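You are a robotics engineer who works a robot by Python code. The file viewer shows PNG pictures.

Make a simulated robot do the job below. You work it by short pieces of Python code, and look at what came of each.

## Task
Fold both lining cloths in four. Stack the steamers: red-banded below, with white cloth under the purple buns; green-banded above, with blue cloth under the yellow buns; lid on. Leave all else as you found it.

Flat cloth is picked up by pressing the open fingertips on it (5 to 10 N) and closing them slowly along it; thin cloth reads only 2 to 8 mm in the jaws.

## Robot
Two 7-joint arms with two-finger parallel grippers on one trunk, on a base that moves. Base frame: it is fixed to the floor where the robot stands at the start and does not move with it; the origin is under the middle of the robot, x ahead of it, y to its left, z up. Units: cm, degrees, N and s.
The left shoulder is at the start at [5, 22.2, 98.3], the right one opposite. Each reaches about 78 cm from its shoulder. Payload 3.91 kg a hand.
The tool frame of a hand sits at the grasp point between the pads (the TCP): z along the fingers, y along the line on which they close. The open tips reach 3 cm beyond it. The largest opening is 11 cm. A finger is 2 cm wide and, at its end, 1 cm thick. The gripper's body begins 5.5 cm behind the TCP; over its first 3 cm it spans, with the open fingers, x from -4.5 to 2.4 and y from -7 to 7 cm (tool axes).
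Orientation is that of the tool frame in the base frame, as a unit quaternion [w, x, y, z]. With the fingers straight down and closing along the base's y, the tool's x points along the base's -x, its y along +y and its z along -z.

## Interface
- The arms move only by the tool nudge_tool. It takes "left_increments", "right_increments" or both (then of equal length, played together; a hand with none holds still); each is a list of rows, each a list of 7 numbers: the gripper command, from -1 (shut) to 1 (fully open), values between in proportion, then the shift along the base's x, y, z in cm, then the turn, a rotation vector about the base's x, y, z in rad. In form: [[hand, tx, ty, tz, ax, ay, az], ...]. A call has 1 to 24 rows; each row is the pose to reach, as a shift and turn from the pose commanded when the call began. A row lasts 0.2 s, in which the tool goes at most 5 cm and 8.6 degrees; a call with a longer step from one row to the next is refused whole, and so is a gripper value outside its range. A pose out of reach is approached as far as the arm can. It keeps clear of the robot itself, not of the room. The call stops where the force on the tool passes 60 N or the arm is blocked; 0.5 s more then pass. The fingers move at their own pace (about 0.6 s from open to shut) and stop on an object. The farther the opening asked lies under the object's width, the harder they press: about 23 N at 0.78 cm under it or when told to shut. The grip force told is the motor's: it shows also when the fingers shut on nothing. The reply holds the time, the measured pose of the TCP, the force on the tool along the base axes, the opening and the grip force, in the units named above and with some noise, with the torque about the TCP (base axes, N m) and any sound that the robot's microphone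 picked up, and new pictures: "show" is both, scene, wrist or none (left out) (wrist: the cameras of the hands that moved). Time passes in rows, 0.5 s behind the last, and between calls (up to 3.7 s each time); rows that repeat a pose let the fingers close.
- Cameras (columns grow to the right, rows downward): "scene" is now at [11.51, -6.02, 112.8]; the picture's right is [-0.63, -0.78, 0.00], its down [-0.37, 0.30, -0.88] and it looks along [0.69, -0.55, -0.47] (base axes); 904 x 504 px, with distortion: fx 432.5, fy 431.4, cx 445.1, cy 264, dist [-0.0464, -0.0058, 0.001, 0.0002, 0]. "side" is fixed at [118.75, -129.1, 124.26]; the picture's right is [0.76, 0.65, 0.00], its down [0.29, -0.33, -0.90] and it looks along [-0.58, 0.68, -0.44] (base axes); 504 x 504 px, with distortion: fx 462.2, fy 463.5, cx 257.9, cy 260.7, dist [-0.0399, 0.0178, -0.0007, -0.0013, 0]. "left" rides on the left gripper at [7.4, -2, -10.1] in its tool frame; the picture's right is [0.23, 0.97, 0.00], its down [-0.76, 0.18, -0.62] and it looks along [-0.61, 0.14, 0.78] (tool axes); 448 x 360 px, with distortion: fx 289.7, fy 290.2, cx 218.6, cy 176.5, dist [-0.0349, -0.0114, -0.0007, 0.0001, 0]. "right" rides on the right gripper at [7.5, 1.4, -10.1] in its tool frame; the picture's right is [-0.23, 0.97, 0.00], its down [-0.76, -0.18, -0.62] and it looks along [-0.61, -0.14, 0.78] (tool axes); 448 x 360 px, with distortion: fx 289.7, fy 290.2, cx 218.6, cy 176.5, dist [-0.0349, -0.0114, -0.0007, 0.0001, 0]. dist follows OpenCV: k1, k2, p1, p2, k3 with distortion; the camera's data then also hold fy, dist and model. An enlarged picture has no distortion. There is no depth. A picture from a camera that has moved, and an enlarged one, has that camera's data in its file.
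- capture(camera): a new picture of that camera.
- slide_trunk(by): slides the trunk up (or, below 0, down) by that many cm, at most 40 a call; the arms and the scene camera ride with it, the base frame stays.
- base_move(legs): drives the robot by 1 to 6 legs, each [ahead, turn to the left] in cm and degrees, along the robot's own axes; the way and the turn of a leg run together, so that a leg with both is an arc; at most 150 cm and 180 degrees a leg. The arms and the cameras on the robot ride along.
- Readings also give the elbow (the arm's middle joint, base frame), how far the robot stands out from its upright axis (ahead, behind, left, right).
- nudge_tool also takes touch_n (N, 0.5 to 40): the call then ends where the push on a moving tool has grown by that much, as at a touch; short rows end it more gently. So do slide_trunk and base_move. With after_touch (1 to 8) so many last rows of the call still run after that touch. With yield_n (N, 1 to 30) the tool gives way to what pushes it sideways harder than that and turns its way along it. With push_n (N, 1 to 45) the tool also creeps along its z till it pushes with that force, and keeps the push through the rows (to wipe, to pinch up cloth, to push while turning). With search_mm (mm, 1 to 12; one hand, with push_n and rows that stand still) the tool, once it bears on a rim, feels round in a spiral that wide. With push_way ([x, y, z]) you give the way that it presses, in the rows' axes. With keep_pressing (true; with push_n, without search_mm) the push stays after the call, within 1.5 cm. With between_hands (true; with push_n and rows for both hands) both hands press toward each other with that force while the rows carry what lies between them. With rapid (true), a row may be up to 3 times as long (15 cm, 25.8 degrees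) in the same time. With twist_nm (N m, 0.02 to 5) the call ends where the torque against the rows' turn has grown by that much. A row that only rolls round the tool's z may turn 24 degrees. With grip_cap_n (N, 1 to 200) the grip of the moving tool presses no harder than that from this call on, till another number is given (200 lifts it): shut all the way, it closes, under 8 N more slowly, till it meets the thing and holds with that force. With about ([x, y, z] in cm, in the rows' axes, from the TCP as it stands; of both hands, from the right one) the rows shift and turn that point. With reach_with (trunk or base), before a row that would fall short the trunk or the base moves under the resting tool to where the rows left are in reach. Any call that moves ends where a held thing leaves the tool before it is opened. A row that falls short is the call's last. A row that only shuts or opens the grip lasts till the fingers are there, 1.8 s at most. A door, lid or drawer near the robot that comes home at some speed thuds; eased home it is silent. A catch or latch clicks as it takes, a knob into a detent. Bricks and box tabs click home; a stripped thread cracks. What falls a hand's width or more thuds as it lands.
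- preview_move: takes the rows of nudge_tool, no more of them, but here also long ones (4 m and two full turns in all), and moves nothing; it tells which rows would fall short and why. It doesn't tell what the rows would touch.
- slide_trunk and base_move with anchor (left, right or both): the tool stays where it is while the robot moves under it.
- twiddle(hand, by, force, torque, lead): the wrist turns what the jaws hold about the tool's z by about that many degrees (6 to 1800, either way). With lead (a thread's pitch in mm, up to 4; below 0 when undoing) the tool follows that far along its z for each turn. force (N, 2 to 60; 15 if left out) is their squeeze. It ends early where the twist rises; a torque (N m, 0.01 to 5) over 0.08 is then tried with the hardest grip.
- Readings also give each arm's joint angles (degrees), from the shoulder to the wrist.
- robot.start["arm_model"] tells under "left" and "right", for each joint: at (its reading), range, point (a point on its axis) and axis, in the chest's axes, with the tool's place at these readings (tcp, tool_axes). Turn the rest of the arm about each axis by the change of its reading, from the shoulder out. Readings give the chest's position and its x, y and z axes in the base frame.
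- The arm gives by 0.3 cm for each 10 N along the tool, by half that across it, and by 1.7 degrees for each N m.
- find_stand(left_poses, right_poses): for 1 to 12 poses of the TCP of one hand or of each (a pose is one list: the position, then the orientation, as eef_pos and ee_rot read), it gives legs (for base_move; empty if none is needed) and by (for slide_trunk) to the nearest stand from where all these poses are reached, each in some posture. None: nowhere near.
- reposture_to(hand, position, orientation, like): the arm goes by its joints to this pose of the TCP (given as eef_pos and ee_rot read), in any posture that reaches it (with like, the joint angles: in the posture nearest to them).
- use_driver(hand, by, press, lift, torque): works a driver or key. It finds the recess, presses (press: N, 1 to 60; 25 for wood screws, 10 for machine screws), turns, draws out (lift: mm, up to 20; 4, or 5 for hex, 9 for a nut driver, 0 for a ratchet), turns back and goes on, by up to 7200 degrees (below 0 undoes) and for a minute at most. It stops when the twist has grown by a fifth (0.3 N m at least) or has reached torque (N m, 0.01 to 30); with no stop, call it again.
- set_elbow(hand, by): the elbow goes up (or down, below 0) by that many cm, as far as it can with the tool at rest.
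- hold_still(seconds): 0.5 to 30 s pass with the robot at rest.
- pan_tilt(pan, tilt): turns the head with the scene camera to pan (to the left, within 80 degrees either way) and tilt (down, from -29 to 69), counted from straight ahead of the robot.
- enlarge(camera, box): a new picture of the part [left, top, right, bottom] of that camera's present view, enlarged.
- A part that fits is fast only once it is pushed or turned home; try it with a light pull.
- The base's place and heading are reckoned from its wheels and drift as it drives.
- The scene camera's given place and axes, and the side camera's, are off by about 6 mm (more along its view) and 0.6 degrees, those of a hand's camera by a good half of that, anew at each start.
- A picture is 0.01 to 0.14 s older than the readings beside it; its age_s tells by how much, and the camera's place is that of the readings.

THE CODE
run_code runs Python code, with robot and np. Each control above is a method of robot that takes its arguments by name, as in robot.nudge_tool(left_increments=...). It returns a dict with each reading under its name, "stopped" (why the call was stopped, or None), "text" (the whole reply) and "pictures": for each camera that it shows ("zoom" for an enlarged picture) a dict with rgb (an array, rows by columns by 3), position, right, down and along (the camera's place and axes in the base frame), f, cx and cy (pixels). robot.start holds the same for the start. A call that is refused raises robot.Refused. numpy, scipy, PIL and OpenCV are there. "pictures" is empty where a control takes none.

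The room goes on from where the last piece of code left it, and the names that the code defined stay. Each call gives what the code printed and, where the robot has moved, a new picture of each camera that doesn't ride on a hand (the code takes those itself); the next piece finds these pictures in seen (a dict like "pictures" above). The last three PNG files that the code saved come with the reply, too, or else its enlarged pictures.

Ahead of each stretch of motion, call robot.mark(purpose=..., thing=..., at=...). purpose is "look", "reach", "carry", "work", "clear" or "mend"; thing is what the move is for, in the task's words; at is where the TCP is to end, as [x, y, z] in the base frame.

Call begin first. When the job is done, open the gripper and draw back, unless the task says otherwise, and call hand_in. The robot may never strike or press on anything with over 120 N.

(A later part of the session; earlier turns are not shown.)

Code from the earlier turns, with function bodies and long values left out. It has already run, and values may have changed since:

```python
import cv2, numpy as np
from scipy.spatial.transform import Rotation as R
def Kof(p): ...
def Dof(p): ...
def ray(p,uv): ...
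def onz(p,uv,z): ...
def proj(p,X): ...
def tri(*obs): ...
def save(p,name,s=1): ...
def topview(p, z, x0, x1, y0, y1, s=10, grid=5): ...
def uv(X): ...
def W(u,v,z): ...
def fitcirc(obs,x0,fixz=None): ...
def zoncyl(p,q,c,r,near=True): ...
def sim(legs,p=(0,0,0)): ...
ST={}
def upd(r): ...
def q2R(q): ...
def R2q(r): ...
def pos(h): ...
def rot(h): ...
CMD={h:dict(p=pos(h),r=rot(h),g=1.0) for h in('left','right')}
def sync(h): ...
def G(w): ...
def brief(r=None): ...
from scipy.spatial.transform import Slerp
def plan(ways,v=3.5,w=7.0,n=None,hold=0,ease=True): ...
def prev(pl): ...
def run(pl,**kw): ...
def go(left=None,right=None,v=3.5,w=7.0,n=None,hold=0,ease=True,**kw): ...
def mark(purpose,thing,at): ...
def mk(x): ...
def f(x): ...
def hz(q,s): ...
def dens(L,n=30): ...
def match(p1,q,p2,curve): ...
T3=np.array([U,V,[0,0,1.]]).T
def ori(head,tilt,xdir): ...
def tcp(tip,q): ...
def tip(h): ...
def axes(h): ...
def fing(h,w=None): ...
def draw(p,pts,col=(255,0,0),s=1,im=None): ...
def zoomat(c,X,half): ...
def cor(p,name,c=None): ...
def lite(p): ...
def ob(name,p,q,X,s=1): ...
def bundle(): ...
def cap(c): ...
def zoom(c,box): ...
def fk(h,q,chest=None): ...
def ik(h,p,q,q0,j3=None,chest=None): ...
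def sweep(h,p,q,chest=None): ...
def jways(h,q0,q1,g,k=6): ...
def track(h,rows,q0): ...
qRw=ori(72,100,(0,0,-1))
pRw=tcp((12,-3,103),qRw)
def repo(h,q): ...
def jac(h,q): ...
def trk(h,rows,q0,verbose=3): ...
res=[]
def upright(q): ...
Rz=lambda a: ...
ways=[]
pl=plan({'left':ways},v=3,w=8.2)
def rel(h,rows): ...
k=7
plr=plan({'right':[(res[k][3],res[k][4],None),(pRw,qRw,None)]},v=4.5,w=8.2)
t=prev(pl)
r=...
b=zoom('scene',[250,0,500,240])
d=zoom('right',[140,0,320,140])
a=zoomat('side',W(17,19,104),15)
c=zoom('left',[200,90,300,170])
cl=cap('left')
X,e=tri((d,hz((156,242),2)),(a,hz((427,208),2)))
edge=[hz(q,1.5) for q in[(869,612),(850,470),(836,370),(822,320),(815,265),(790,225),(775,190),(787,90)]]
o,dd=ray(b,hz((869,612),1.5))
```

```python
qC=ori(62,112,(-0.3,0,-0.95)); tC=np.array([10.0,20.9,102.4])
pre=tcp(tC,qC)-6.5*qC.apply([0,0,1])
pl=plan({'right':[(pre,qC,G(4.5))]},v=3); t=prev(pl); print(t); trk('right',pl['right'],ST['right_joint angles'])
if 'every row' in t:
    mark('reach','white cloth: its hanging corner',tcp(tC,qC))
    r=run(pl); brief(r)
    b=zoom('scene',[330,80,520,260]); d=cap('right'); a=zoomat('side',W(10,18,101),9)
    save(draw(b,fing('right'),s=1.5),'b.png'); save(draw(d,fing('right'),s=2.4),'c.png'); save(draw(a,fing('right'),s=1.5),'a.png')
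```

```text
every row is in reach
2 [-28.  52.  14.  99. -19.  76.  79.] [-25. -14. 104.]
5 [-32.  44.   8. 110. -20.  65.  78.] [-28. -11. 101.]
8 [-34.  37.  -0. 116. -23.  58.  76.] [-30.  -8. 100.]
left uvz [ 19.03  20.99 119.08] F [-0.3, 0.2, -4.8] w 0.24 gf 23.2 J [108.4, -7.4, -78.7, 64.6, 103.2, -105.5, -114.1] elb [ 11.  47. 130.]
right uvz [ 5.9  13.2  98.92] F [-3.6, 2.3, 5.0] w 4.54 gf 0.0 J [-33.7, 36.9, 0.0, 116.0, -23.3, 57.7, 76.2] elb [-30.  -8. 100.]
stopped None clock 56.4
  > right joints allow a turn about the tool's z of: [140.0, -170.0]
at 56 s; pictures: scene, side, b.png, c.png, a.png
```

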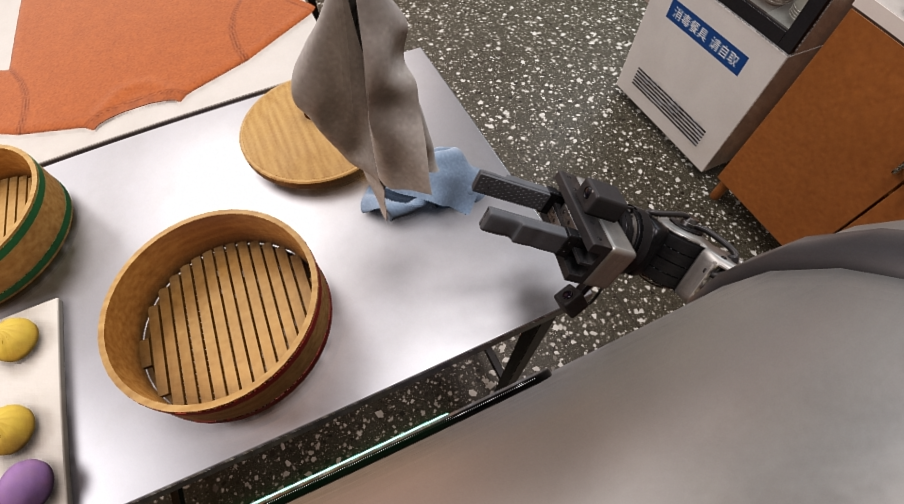

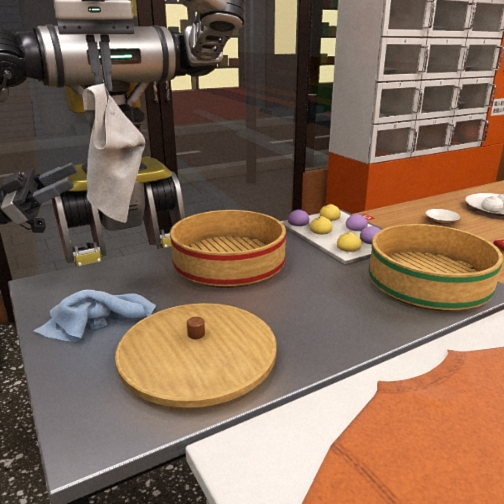

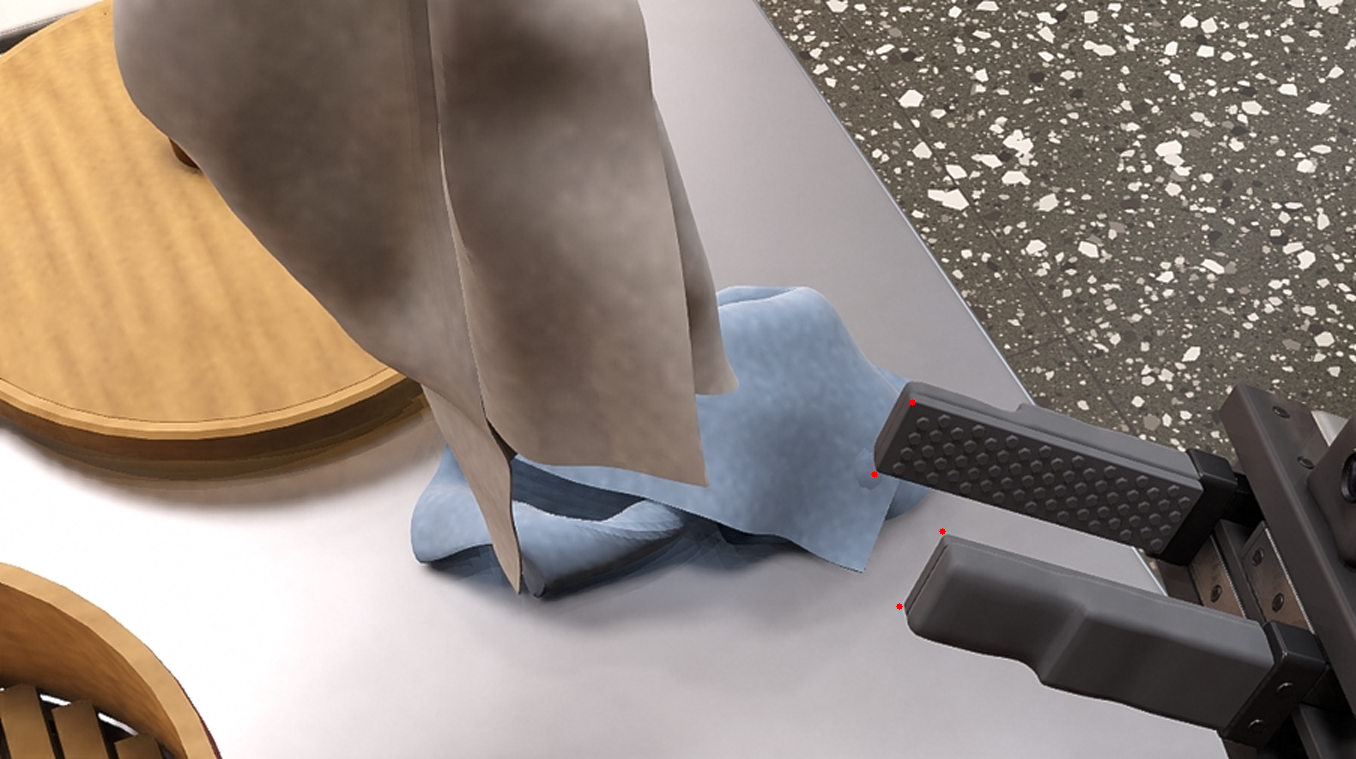

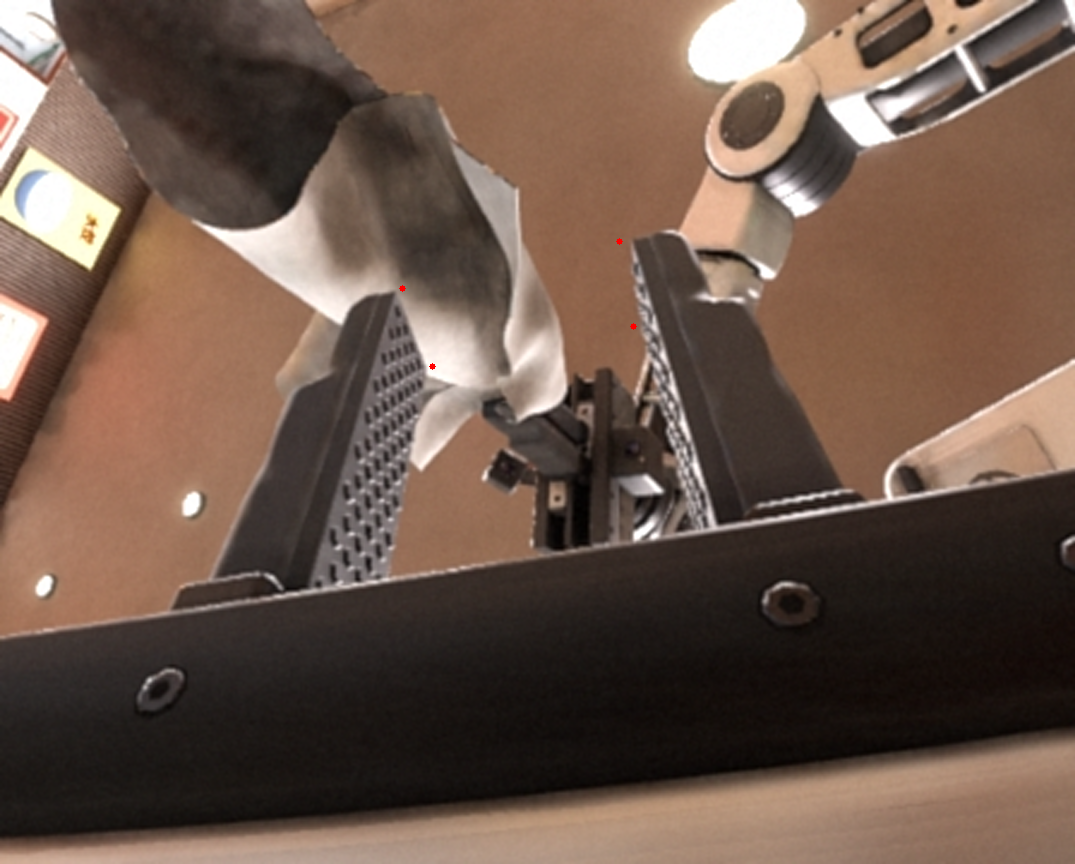

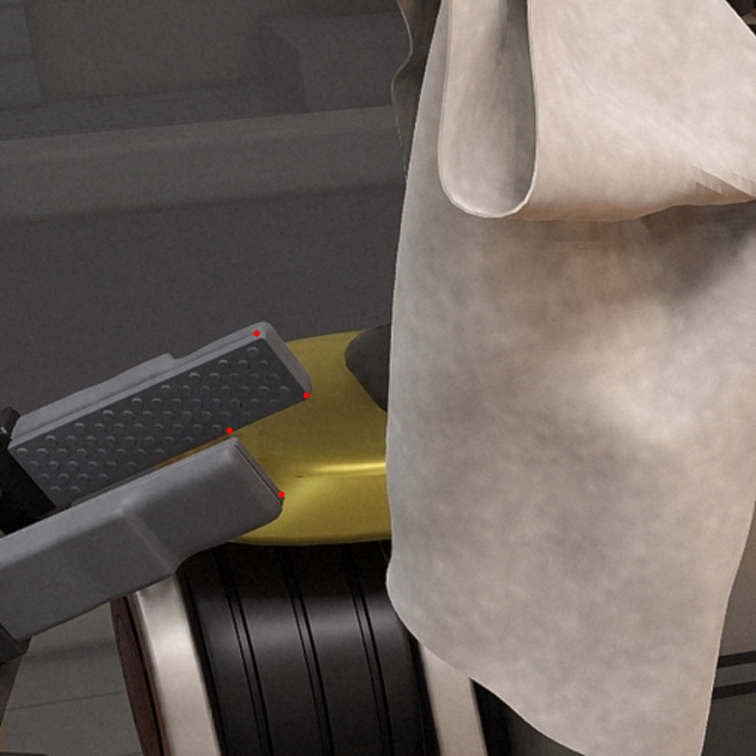

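```python
F=fing('right'); print(proj(d,F)*2.4)
X,e=tri((b,hz((707,486),1.5)),(d,hz((518,190),2.4))); Cc=uv(X); print('C',Cc,e)
bot=[hz(q,1.5) for q in[(707,486),(640,472),(580,466),(520,456),(490,420)]]; sde=[hz(q,1.5) for q in[(707,486),(695,390),(682,260),(665,150),(650,80)]]
for q in[(485,166),(455,143)]: print('bottom edge',match(d,hz(q,2.4),b,bot))
for q in[(519,230),(513,290)]: print('side edge',match(d,hz(q,2.4),b,sde))
print(axes('right'))
```

```text
[[431.2  365.72]
 [401.46 287.52]
 [632.15 325.36]
 [618.46 240.06]]
C [  8.8   19.51 100.8 ] [0.05, 0.05]
bottom edge (array([  9.81,  20.25, 100.47]), 0.0)
bottom edge (array([ 10.63,  20.76, 100.  ]), 0.0)
side edge (array([  9.4 ,  19.33, 102.01]), 0.0)
side edge (array([ 10.76,  18.94, 104.21]), 0.01)
[[-0.1   0.46 -0.88]
 [-0.89  0.35  0.28]
 [ 0.44  0.82  0.38]]
at 56 s; pictures: none, as the robot has not moved
```

```python
def oriy(head,tilt,ydir):
    h,t=np.radians([head,tilt]); z=np.array([np.sin(t)*np.cos(h),np.sin(t)*np.sin(h),-np.cos(t)])
    y=np.array(ydir,float); y=y-z*(y@z); y/=np.linalg.norm(y)
    return R.from_matrix(T3@np.array([np.cross(y,z),y,z]).T)
qC=oriy(42,110,(-0.41,0.84,0.37)); tC=Cc+2.7*np.array([0.89,0.27,0.36])+np.array([-0.1,0.15,0])
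pl=plan({'right':[(tcp(tC,qC)-3.5*qC.apply([0,0,1]),qC,G(4.2)),(tcp(tC,qC),qC,G(4))]},v=1.8); t=prev(pl); print(t); trk('right',pl['right'],ST['right_joint angles'])
if 'every row' in t:
    r=run(pl); brief(r)
    b=zoom('scene',[350,110,500,250]); d=zoom('right',[110,50,330,226])
    save(b,'b.png',1.2); save(d,'c.png',2)
```

```text
every row is in reach
2 [-40.  28.  -0. 124. -27.  45.  69.] [-33.  -4.  99.]
5 [-36.  23.  -6. 127. -32.  33.  67.] [-32.  -2.  97.]
6 [-34.  23.  -7. 128. -32.  31.  67.] [-32.  -2.  97.]
left uvz [ 19.01  20.98 119.09] F [2.2, -1.0, -4.0] w 0.24 gf 22.7 J [108.4, -7.4, -78.7, 64.6, 103.2, -105.5, -114.1] elb [ 11.  47. 130.]
right uvz [  8.98  18.5  100.83] F [-3.6, 3.1, 3.7] w 4.03 gf 0.0 J [-34.5, 23.8, -7.3, 127.9, -31.6, 30.7, 66.8] elb [-32.  -2.  97.]
stopped None clock 58.3
  > right joints allow a turn about the tool's z of: [180.0, -120.0]
at 58 s; pictures: scene, side, b.png, c.png
```

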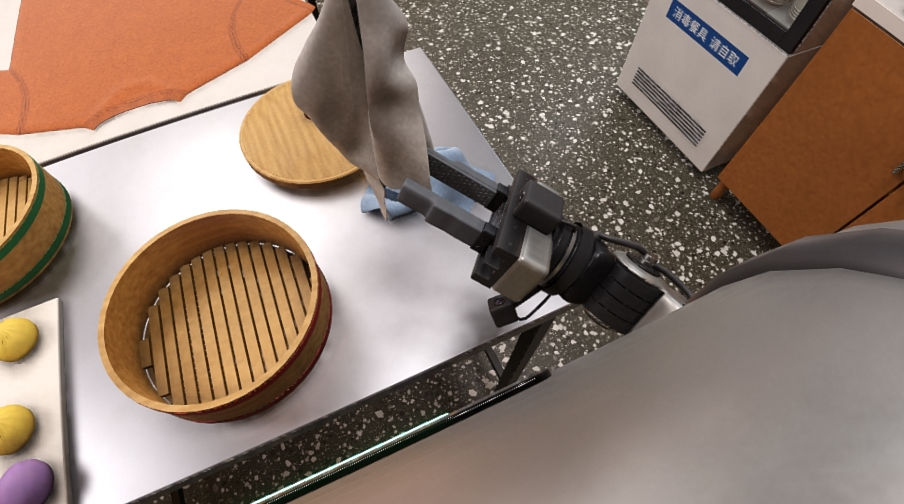

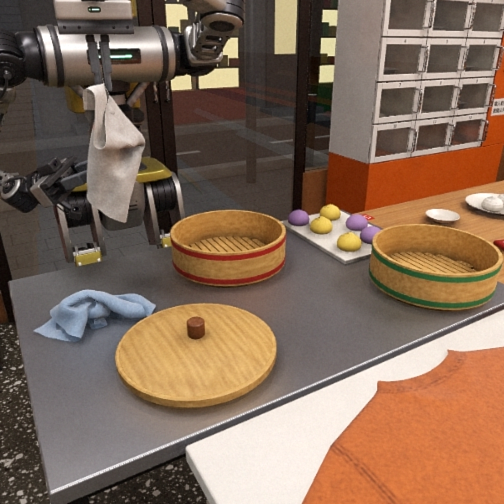

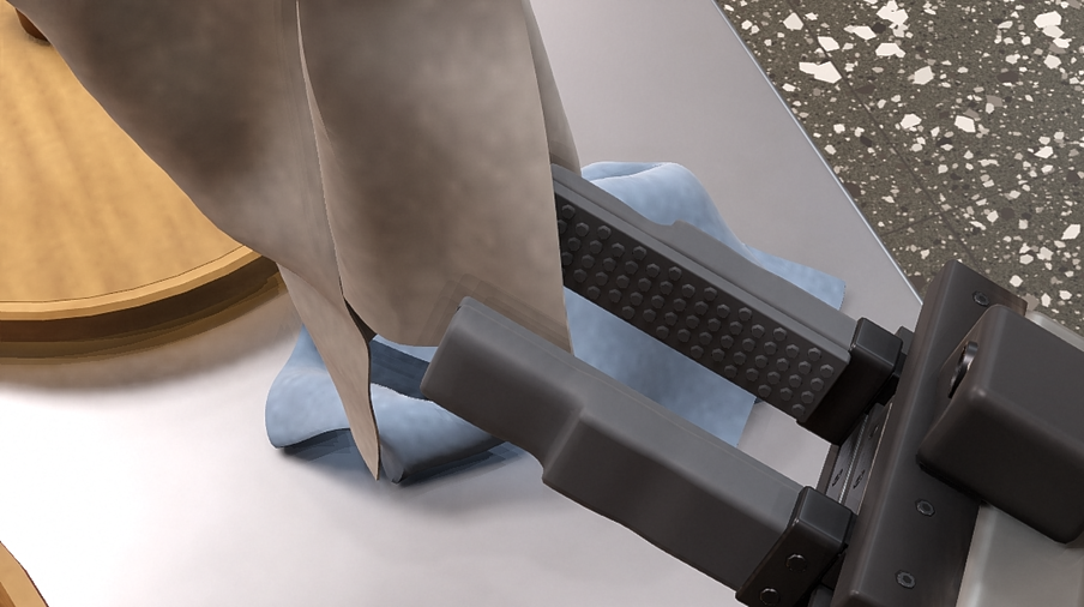

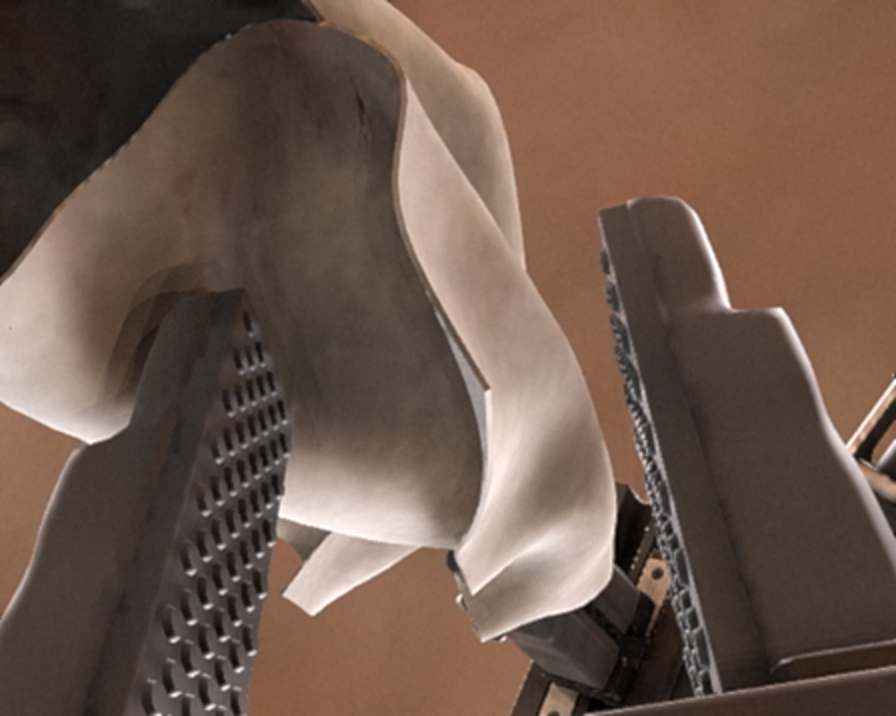

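```python
mark('work','white cloth: pass it to the right hand by one corner',tcp((14,9,115),ori(90,30,(0,-1,0))))
r=go(right=[(None,None,-1)],n=1,hold=1,ease=False); print(ST['right_gripper_width'],ST['right_gripper_force'])
d=zoom('right',[110,50,330,226]); save(d,'c.png',1.5)
qR1=ori(90,30,(0,-1,0)); qL1=ori(-90,40,(0,1,0))
def mid(q0,q1,s): return Slerp([0,1],R.concatenate([q0,q1]))(s)
qRm=mid(CMD['right']['r'],qR1,.5); qLm=mid(CMD['left']['r'],qL1,.5)
pl=plan({'right':[(tcp((11.5,13,107),qRm),qRm,-1),(tcp((14,9,115),qR1),qR1,-1)],'left':[(tcp((17,23,114),qLm),qLm,-1),(tcp((15,23.5,113),qL1),qL1,-1)]},v=3,w=7.5)
t=prev(pl); print(len(pl['right']),t)
print(np.round([np.linalg.norm((x[0]+3*x[1].apply([0,0,1]))-(y[0]+3*y[1].apply([0,0,1]))) for x,y in zip(pl['left'],pl['right'])],1))
trk('right',pl['right'],ST['right_joint angles'],5); trk('left',pl['left'],ST['left_joint angles'],5)
```

```text
0.18 22.8
16 every row is in reach
[15.9 15.2 14.6 14.1 13.8 13.6 13.4 13.4 13.4 13.4 13.5 13.7 13.9 14.2
 14.5 14.7]
4 [-41.  62.  14. 136. -30.  25.  87.] [-26. -17. 109.]
9 [-60.  83.  60. 130. -47.  49. 122.] [-20. -20. 119.]
14 [-51. 107.  70. 113. -49.  80. 131.] [-10. -19. 126.]
15 [-50. 109.  71. 111. -48.  83. 130.] [ -9. -18. 127.]
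4 [103.   3. -76.  75. 109. -98. -84.] [ 12.  53. 127.]
9 [ 97.  16. -75.  91. 111. -83. -49.] [ 12.  59. 124.]
14 [ 95.  27. -76. 108. 104. -65.  -9.] [ 11.  65. 123.]
15 [ 95.  28. -77. 110. 103. -63.  -5.] [ 11.  65. 123.]
at 59 s; pictures: scene, side, c.png
```

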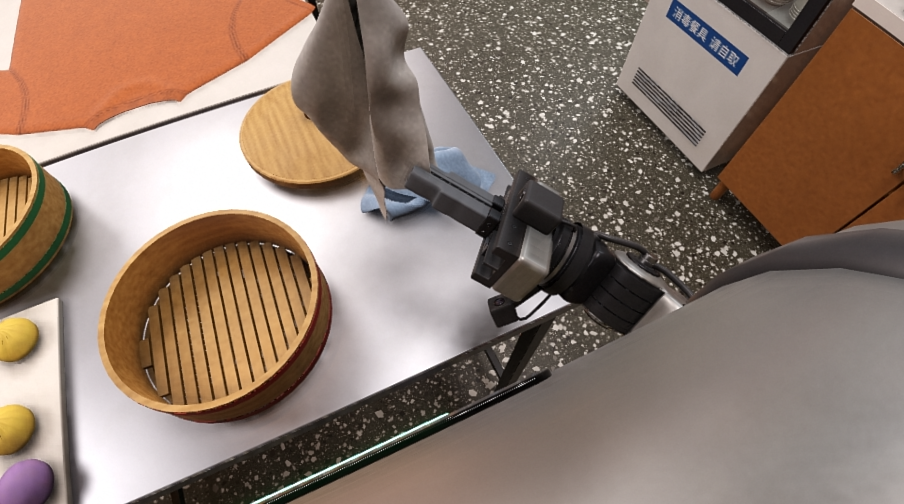

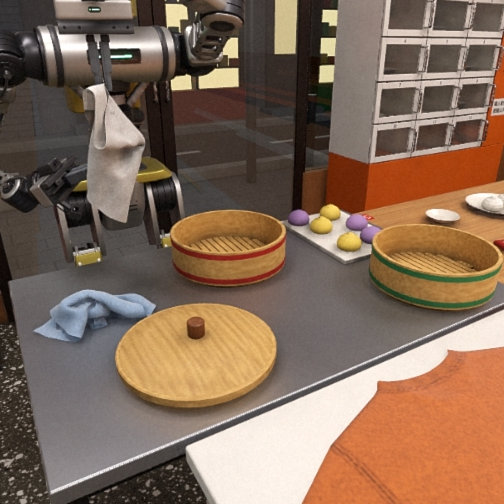

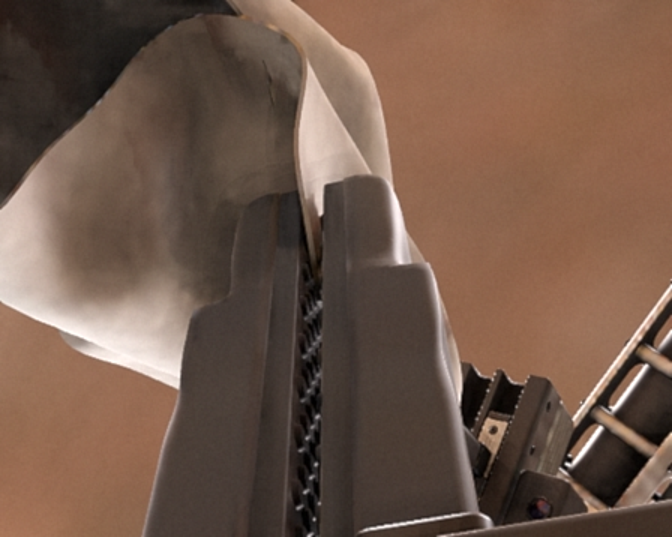

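```python
r=run(pl); brief(r)
a=zoomat('side',W(14,16,102),19); save(a,'a.png',1.6)
qL2=ori(-90,80,(0,0,-1))
pl=plan({'right':[(tcp((14,10,117),qR1),qR1,-1),(tcp((14,11,122),qR1),qR1,-1)],'left':[(tcp((15,26,113),ori(-90,50,(0,1,0))),ori(-90,50,(0,1,0)),G(4.5)),(tcp((14,29,104),qL2),qL2,G(4.5))]},v=2.5,w=7.5)
t=prev(pl); print(len(pl['right']),t); trk('left',pl['left'],ST['left_joint angles'],3)
```

```text
left uvz [ 14.98  25.39 115.33] F [-1.4, 0.7, -1.2] w 0.24 gf 22.9 J [97.1, 28.1, -79.1, 110.1, 104.6, -61.3, -6.0] elb [ 11.  65. 124.]
right uvz [ 14.02   7.56 117.72] F [-3.0, 2.5, -1.1] w 0.18 gf 23.2 J [-36.1, 112.1, 53.5, 111.4, -44.0, 78.6, 126.3] elb [-10. -18. 130.]
stopped None clock 62.8
  > left joints allow a turn about the tool's z of: [160.0, -210.0]
  > right joints allow a turn about the tool's z of: [80.0, -300.0]
8 every row is in reach
2 [ 86.  42. -75. 119. 106. -49. -15.] [  7.  72. 119.]
5 [ 62.  52. -70. 123. 115. -33. -43.] [  2.  76. 111.]
7 [ 46.  51. -64. 119. 125. -31. -65.] [ -1.  75. 107.]
at 63 s; pictures: scene, side, a.png
```

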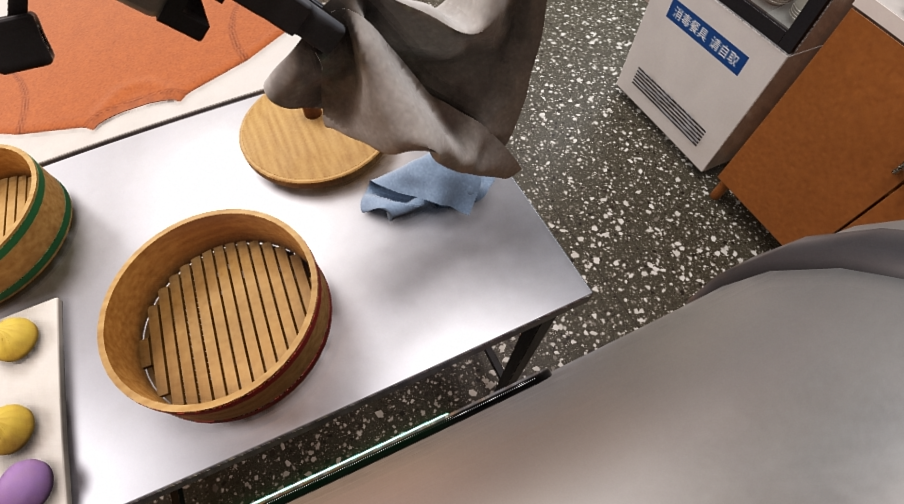

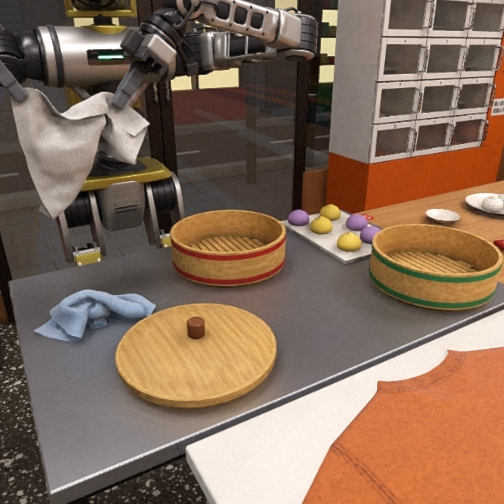

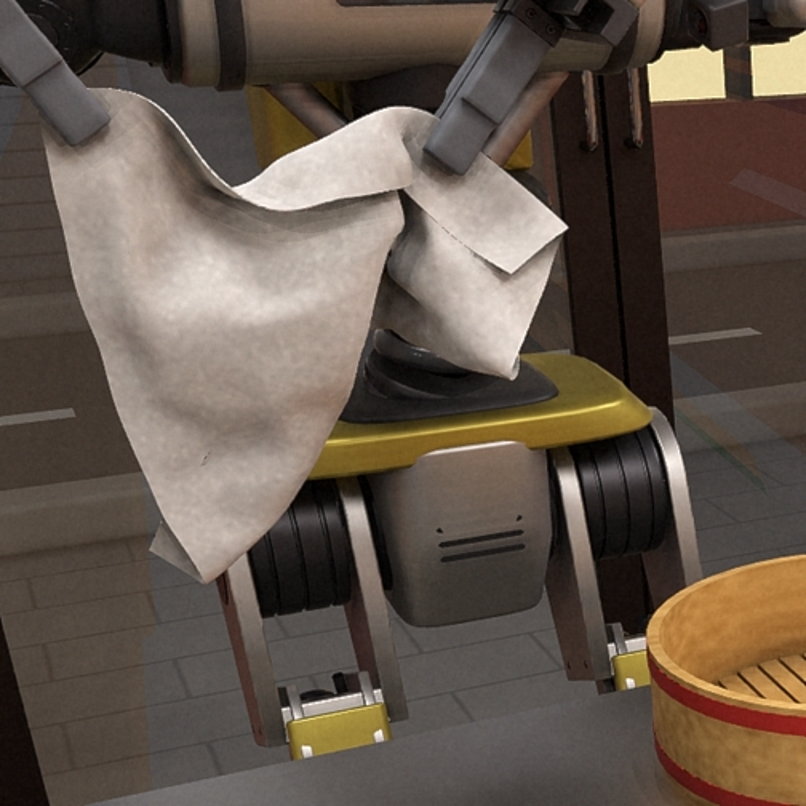

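```python
pl['left']=[(CMD['left']['p'],CMD['left']['r'],G(4.5))]*2+[(p,q,G(4.5)) for p,q,g in pl['left']]
pl['right']=[(CMD['right']['p'],CMD['right']['r'],-1)]*2+pl['right']
mark('work','white cloth: let it hang by one corner',pl['right'][-1][0])
r=run(pl); brief(r)
r=upd(robot.pan_tilt(pan=-24,tilt=48))
a=zoomat('side',W(14,13,101),21); b=zoomat('scene',W(14,12,98),15); c=cap('left')
save(a,'a.png',1.8); save(b,'b.png',1.3); save(c,'c.png',2)
```

```text
left uvz [ 14.01  31.97 104.49] F [-0.4, 0.0, 0.6] w 4.46 gf 0.1 J [44.1, 50.1, -62.0, 118.9, 123.6, -31.6, -63.8] elb [ -1.  75. 106.]
right uvz [ 14.02   9.51 124.71] F [-1.2, 2.1, -0.7] w 0.18 gf 23.0 J [-32.3, 119.1, 58.8, 104.7, -36.9, 84.1, 130.2] elb [ -9. -16. 133.]
stopped None clock 65.8
  > left joints allow a turn about the tool's z of: [120.0, -260.0]
  > right joints allow a turn about the tool's z of: [70.0, -310.0]
at 69 s; pictures: scene, side, a.png, b.png, c.png
```

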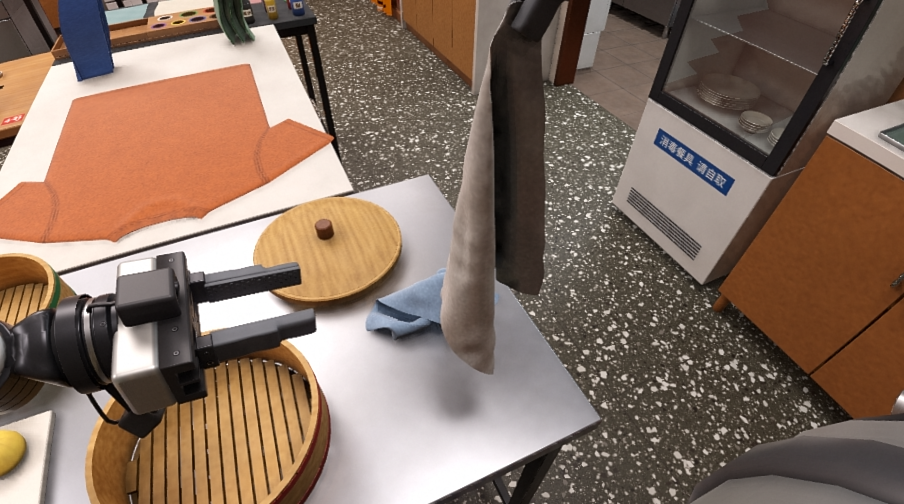

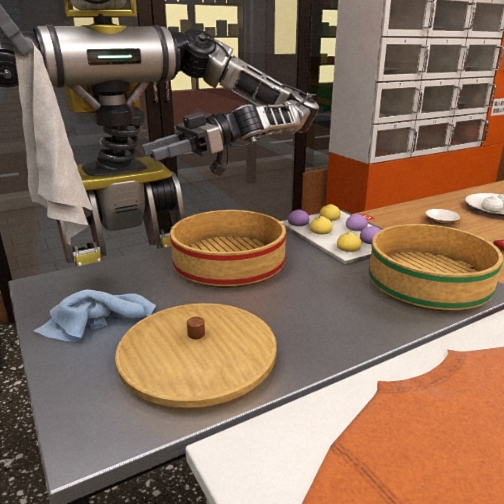

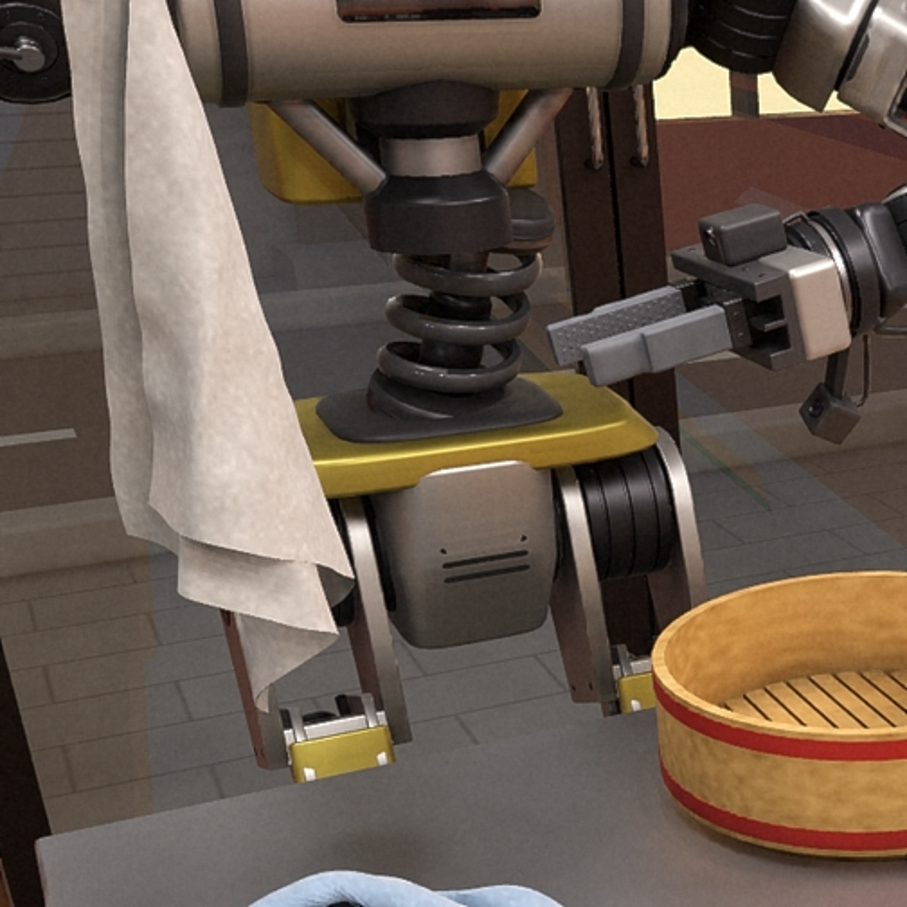

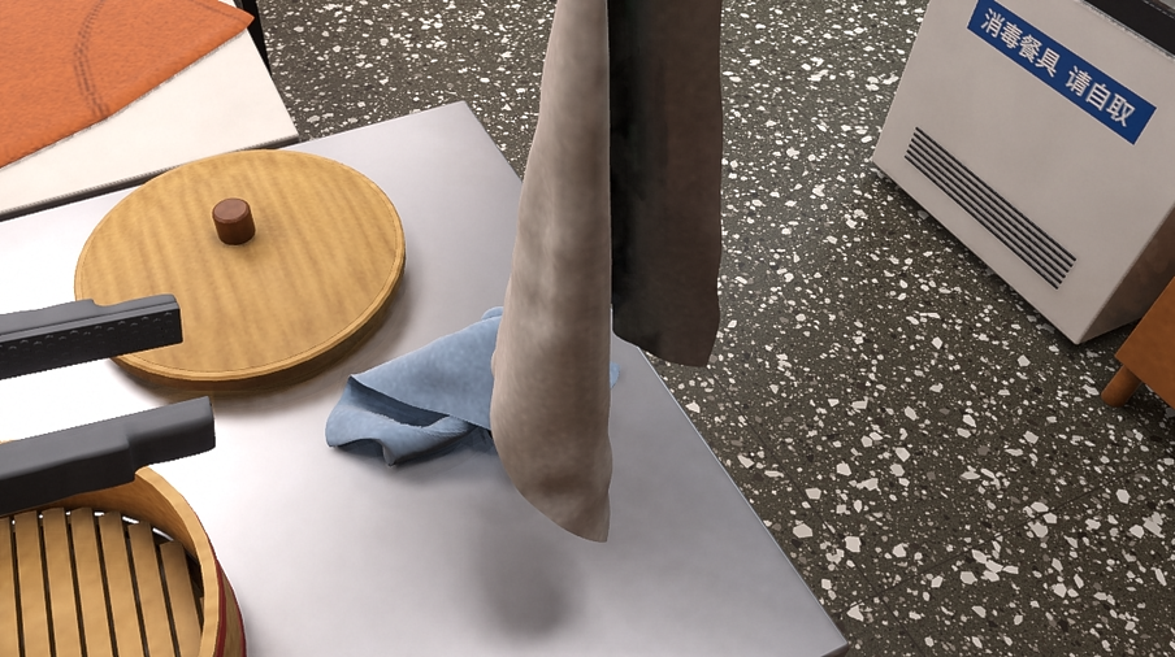

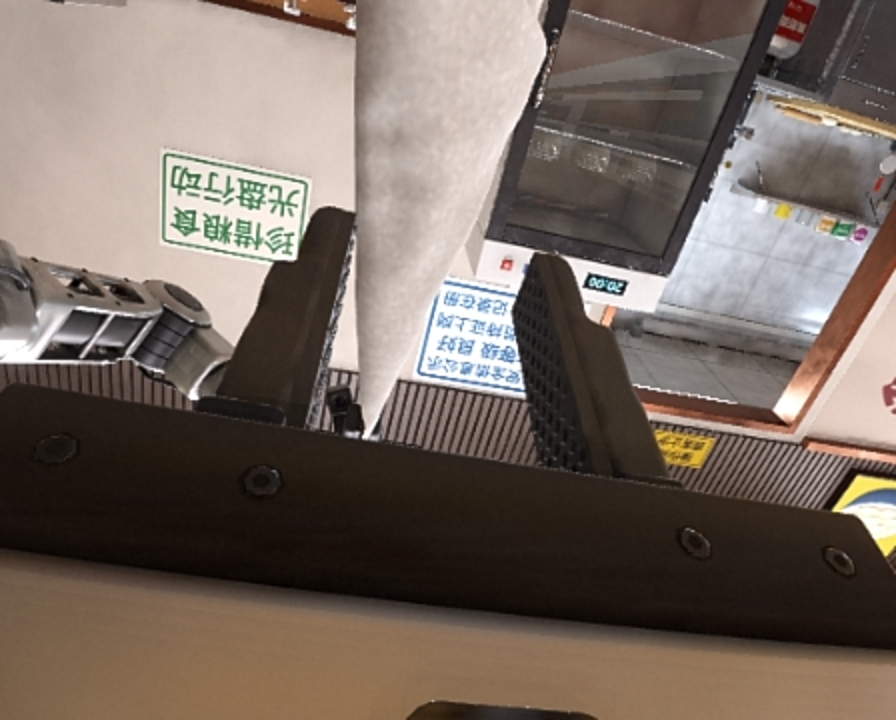

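```python
a=zoomat('side',W(14,11,94),10); b=zoomat('scene',W(14,10,96),10); d=cap('right')
save(a,'a.png',1.8); save(b,'b.png',1.3); save(d,'c.png',2.4)
```

```text
at 69 s; pictures: a.png, b.png, c.png
```

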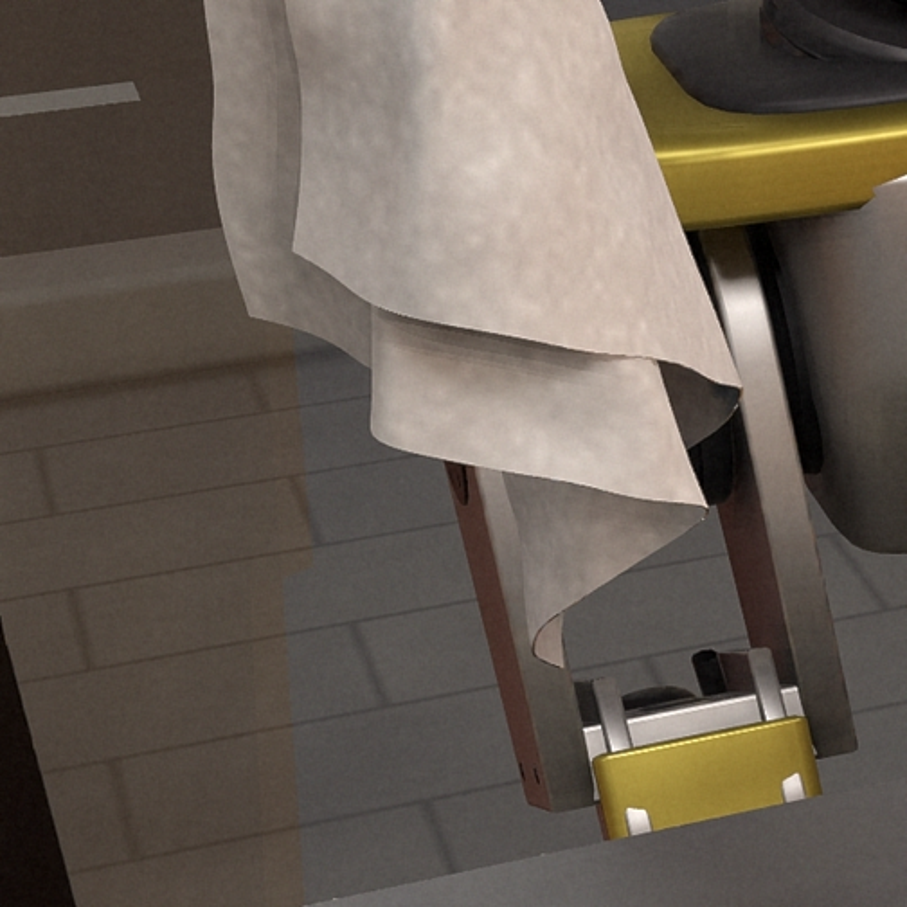

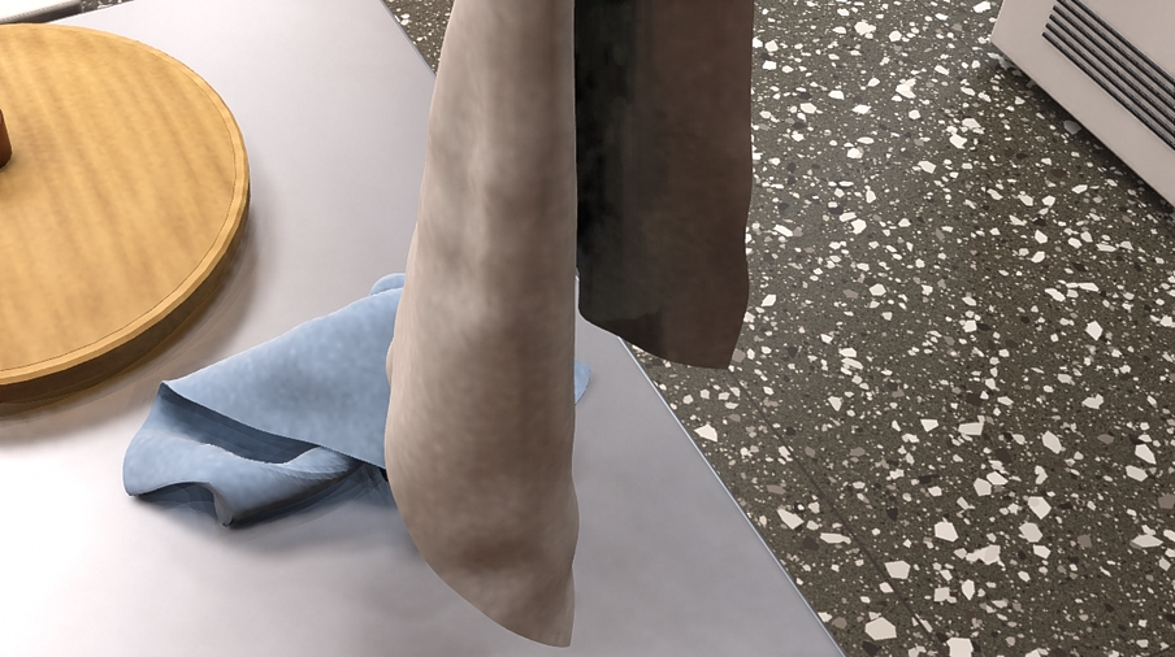

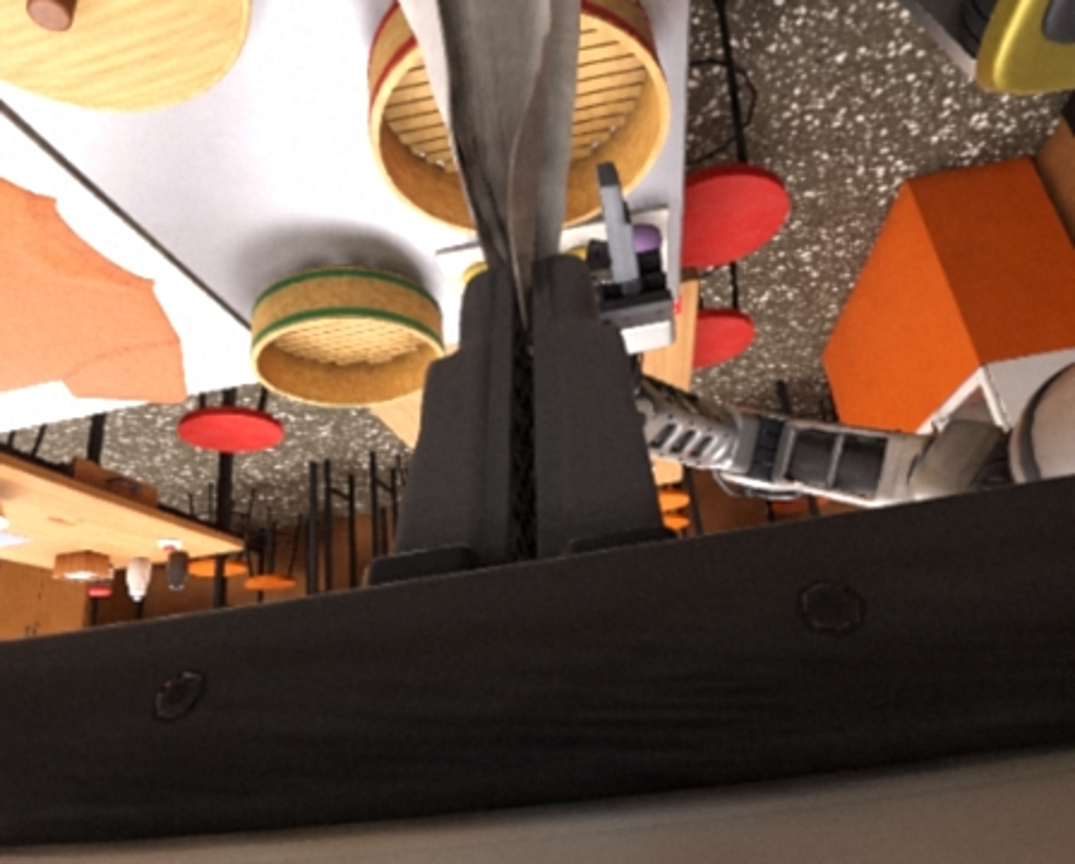

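```python
X,e=tri((b,hz((727,368),1.3)),(a,hz((248,316),1.8))); print('D',uv(X),e,np.linalg.norm(uv(X)-tip('right')))
X,e=tri((b,hz((727,368),1.3)),(a,hz((293,251),1.8))); print('alt',uv(X),e)
X,e=tri((b,hz((571,645),1.3)),(a,hz((564,667),1.8))); print('low',uv(X),e,np.linalg.norm(uv(X)-tip('right')))
botD=[hz(q,1.8) for q in[(248,316),(300,332),(340,348),(371,367),(450,420)]]
for q in[(680,365),(630,345),(582,315)]: print('D hem',match(b,hz(q,1.3),a,botD))
sdD=[hz(q,1.8) for q in[(248,316),(228,240),(213,160),(214,90),(205,0)]]
for q in[(748,290),(748,200),(752,100)]: print('D side',match(b,hz(q,1.3),a,sdD))
o,dd=ray(a,hz((293,251),1.8)); print([(uv(o+dd*t),round(np.linalg.norm(uv(o+dd*t)-tip('right')),1)) for t in(82,86,90,94)])
print(tip('right'))
```

```text
D [10.28  7.48 96.99] [0.11, 0.11] 25.58452149406646
alt [ 9.53  8.49 98.22] [0.38, 0.38]
low [ 8.83 12.62 86.6 ] [0.18, 0.18] 35.87526142126315
D hem (array([11.14,  8.4 , 96.71]), 0.0)
D hem (array([12.58,  9.25, 96.47]), 0.0)
D hem (array([14.39,  9.86, 96.25]), 0.01)
D side (array([  9.78,   7.82, 101.26]), 0.0)
D side (array([ 10.47,   8.07, 104.12]), 0.11)
D side (array([ 12.74,   7.35, 105.  ]), 0.8)
[(array([ 21.2 ,   8.06, 101.34]), np.float64(22.1)), (array([ 17.35,   8.32, 100.26]), np.float64(22.2)), (array([13.51,  8.57, 99.17]), np.float64(23.0)), (array([ 9.67,  8.83, 98.09]), np.float64(24.5))]
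[ 14.03  11.01 122.05]
at 69 s; pictures: none, as the robot has not moved
```

```python
q0=CMD['right']['r']; qv=ori(90,8,(0,-1,0)); t0=tip('right'); t1=np.array([15,10,120.5])
ways=[]
for s in np.linspace(0,1,5)[1:]:
    q=Rz(125*s)*mid(q0,qv,min(1,s*2)); ways.append((tcp(t0+(t1-t0)*s,q),q,-1))
pl=plan({'right':ways},v=3,w=8.2); t=prev(pl); print(len(pl['right']),t); trk('right',pl['right'],ST['right_joint angles'])
if 'every row' in t:
    mark('work','white cloth: turn its next corner to the left hand',ways[-1][0])
    r=run(pl); brief(r)
    a=zoomat('side',W(14,11,96),12); b=zoomat('scene',W(14,11,98),13); c=cap('left')
    save(a,'a.png',1.8); save(b,'b.png',1.3); save(c,'c.png',1.6)
```

```text
18 every row is in reach
2 [-36. 126.  61.  99. -37.  92. 115.] [ -6. -14. 135.]
5 [-39. 132.  64.  96. -40.  99.  96.] [ -4. -12. 136.]
8 [-41. 135.  68.  97. -46. 102.  78.] [ -3. -11. 137.]
11 [-44. 136.  71.  97. -49. 105.  57.] [ -2. -10. 136.]
14 [-47. 137.  75.  97. -53. 108.  36.] [ -1. -10. 136.]
17 [-49. 137.  78.  98. -55. 110.  20.] [ -0. -10. 135.]
left uvz [ 14.01  31.97 104.54] F [-0.5, -0.5, 1.9] w 4.46 gf 0.0 J [44.4, 50.2, -62.1, 118.9, 123.4, -31.6, -63.5] elb [ -1.  75. 106.]
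right uvz [ 15.35  10.22 123.49] F [0.1, 1.1, -1.8] w 0.18 gf 22.9 J [-43.7, 138.4, 70.6, 97.6, -52.7, 106.5, 17.2] elb [ -1.  -9. 137.]
stopped None clock 73.2
  > right joints allow a turn about the tool's z of: [160.0, -190.0]
at 76 s; pictures: scene, side, a.png, b.png, c.png
```

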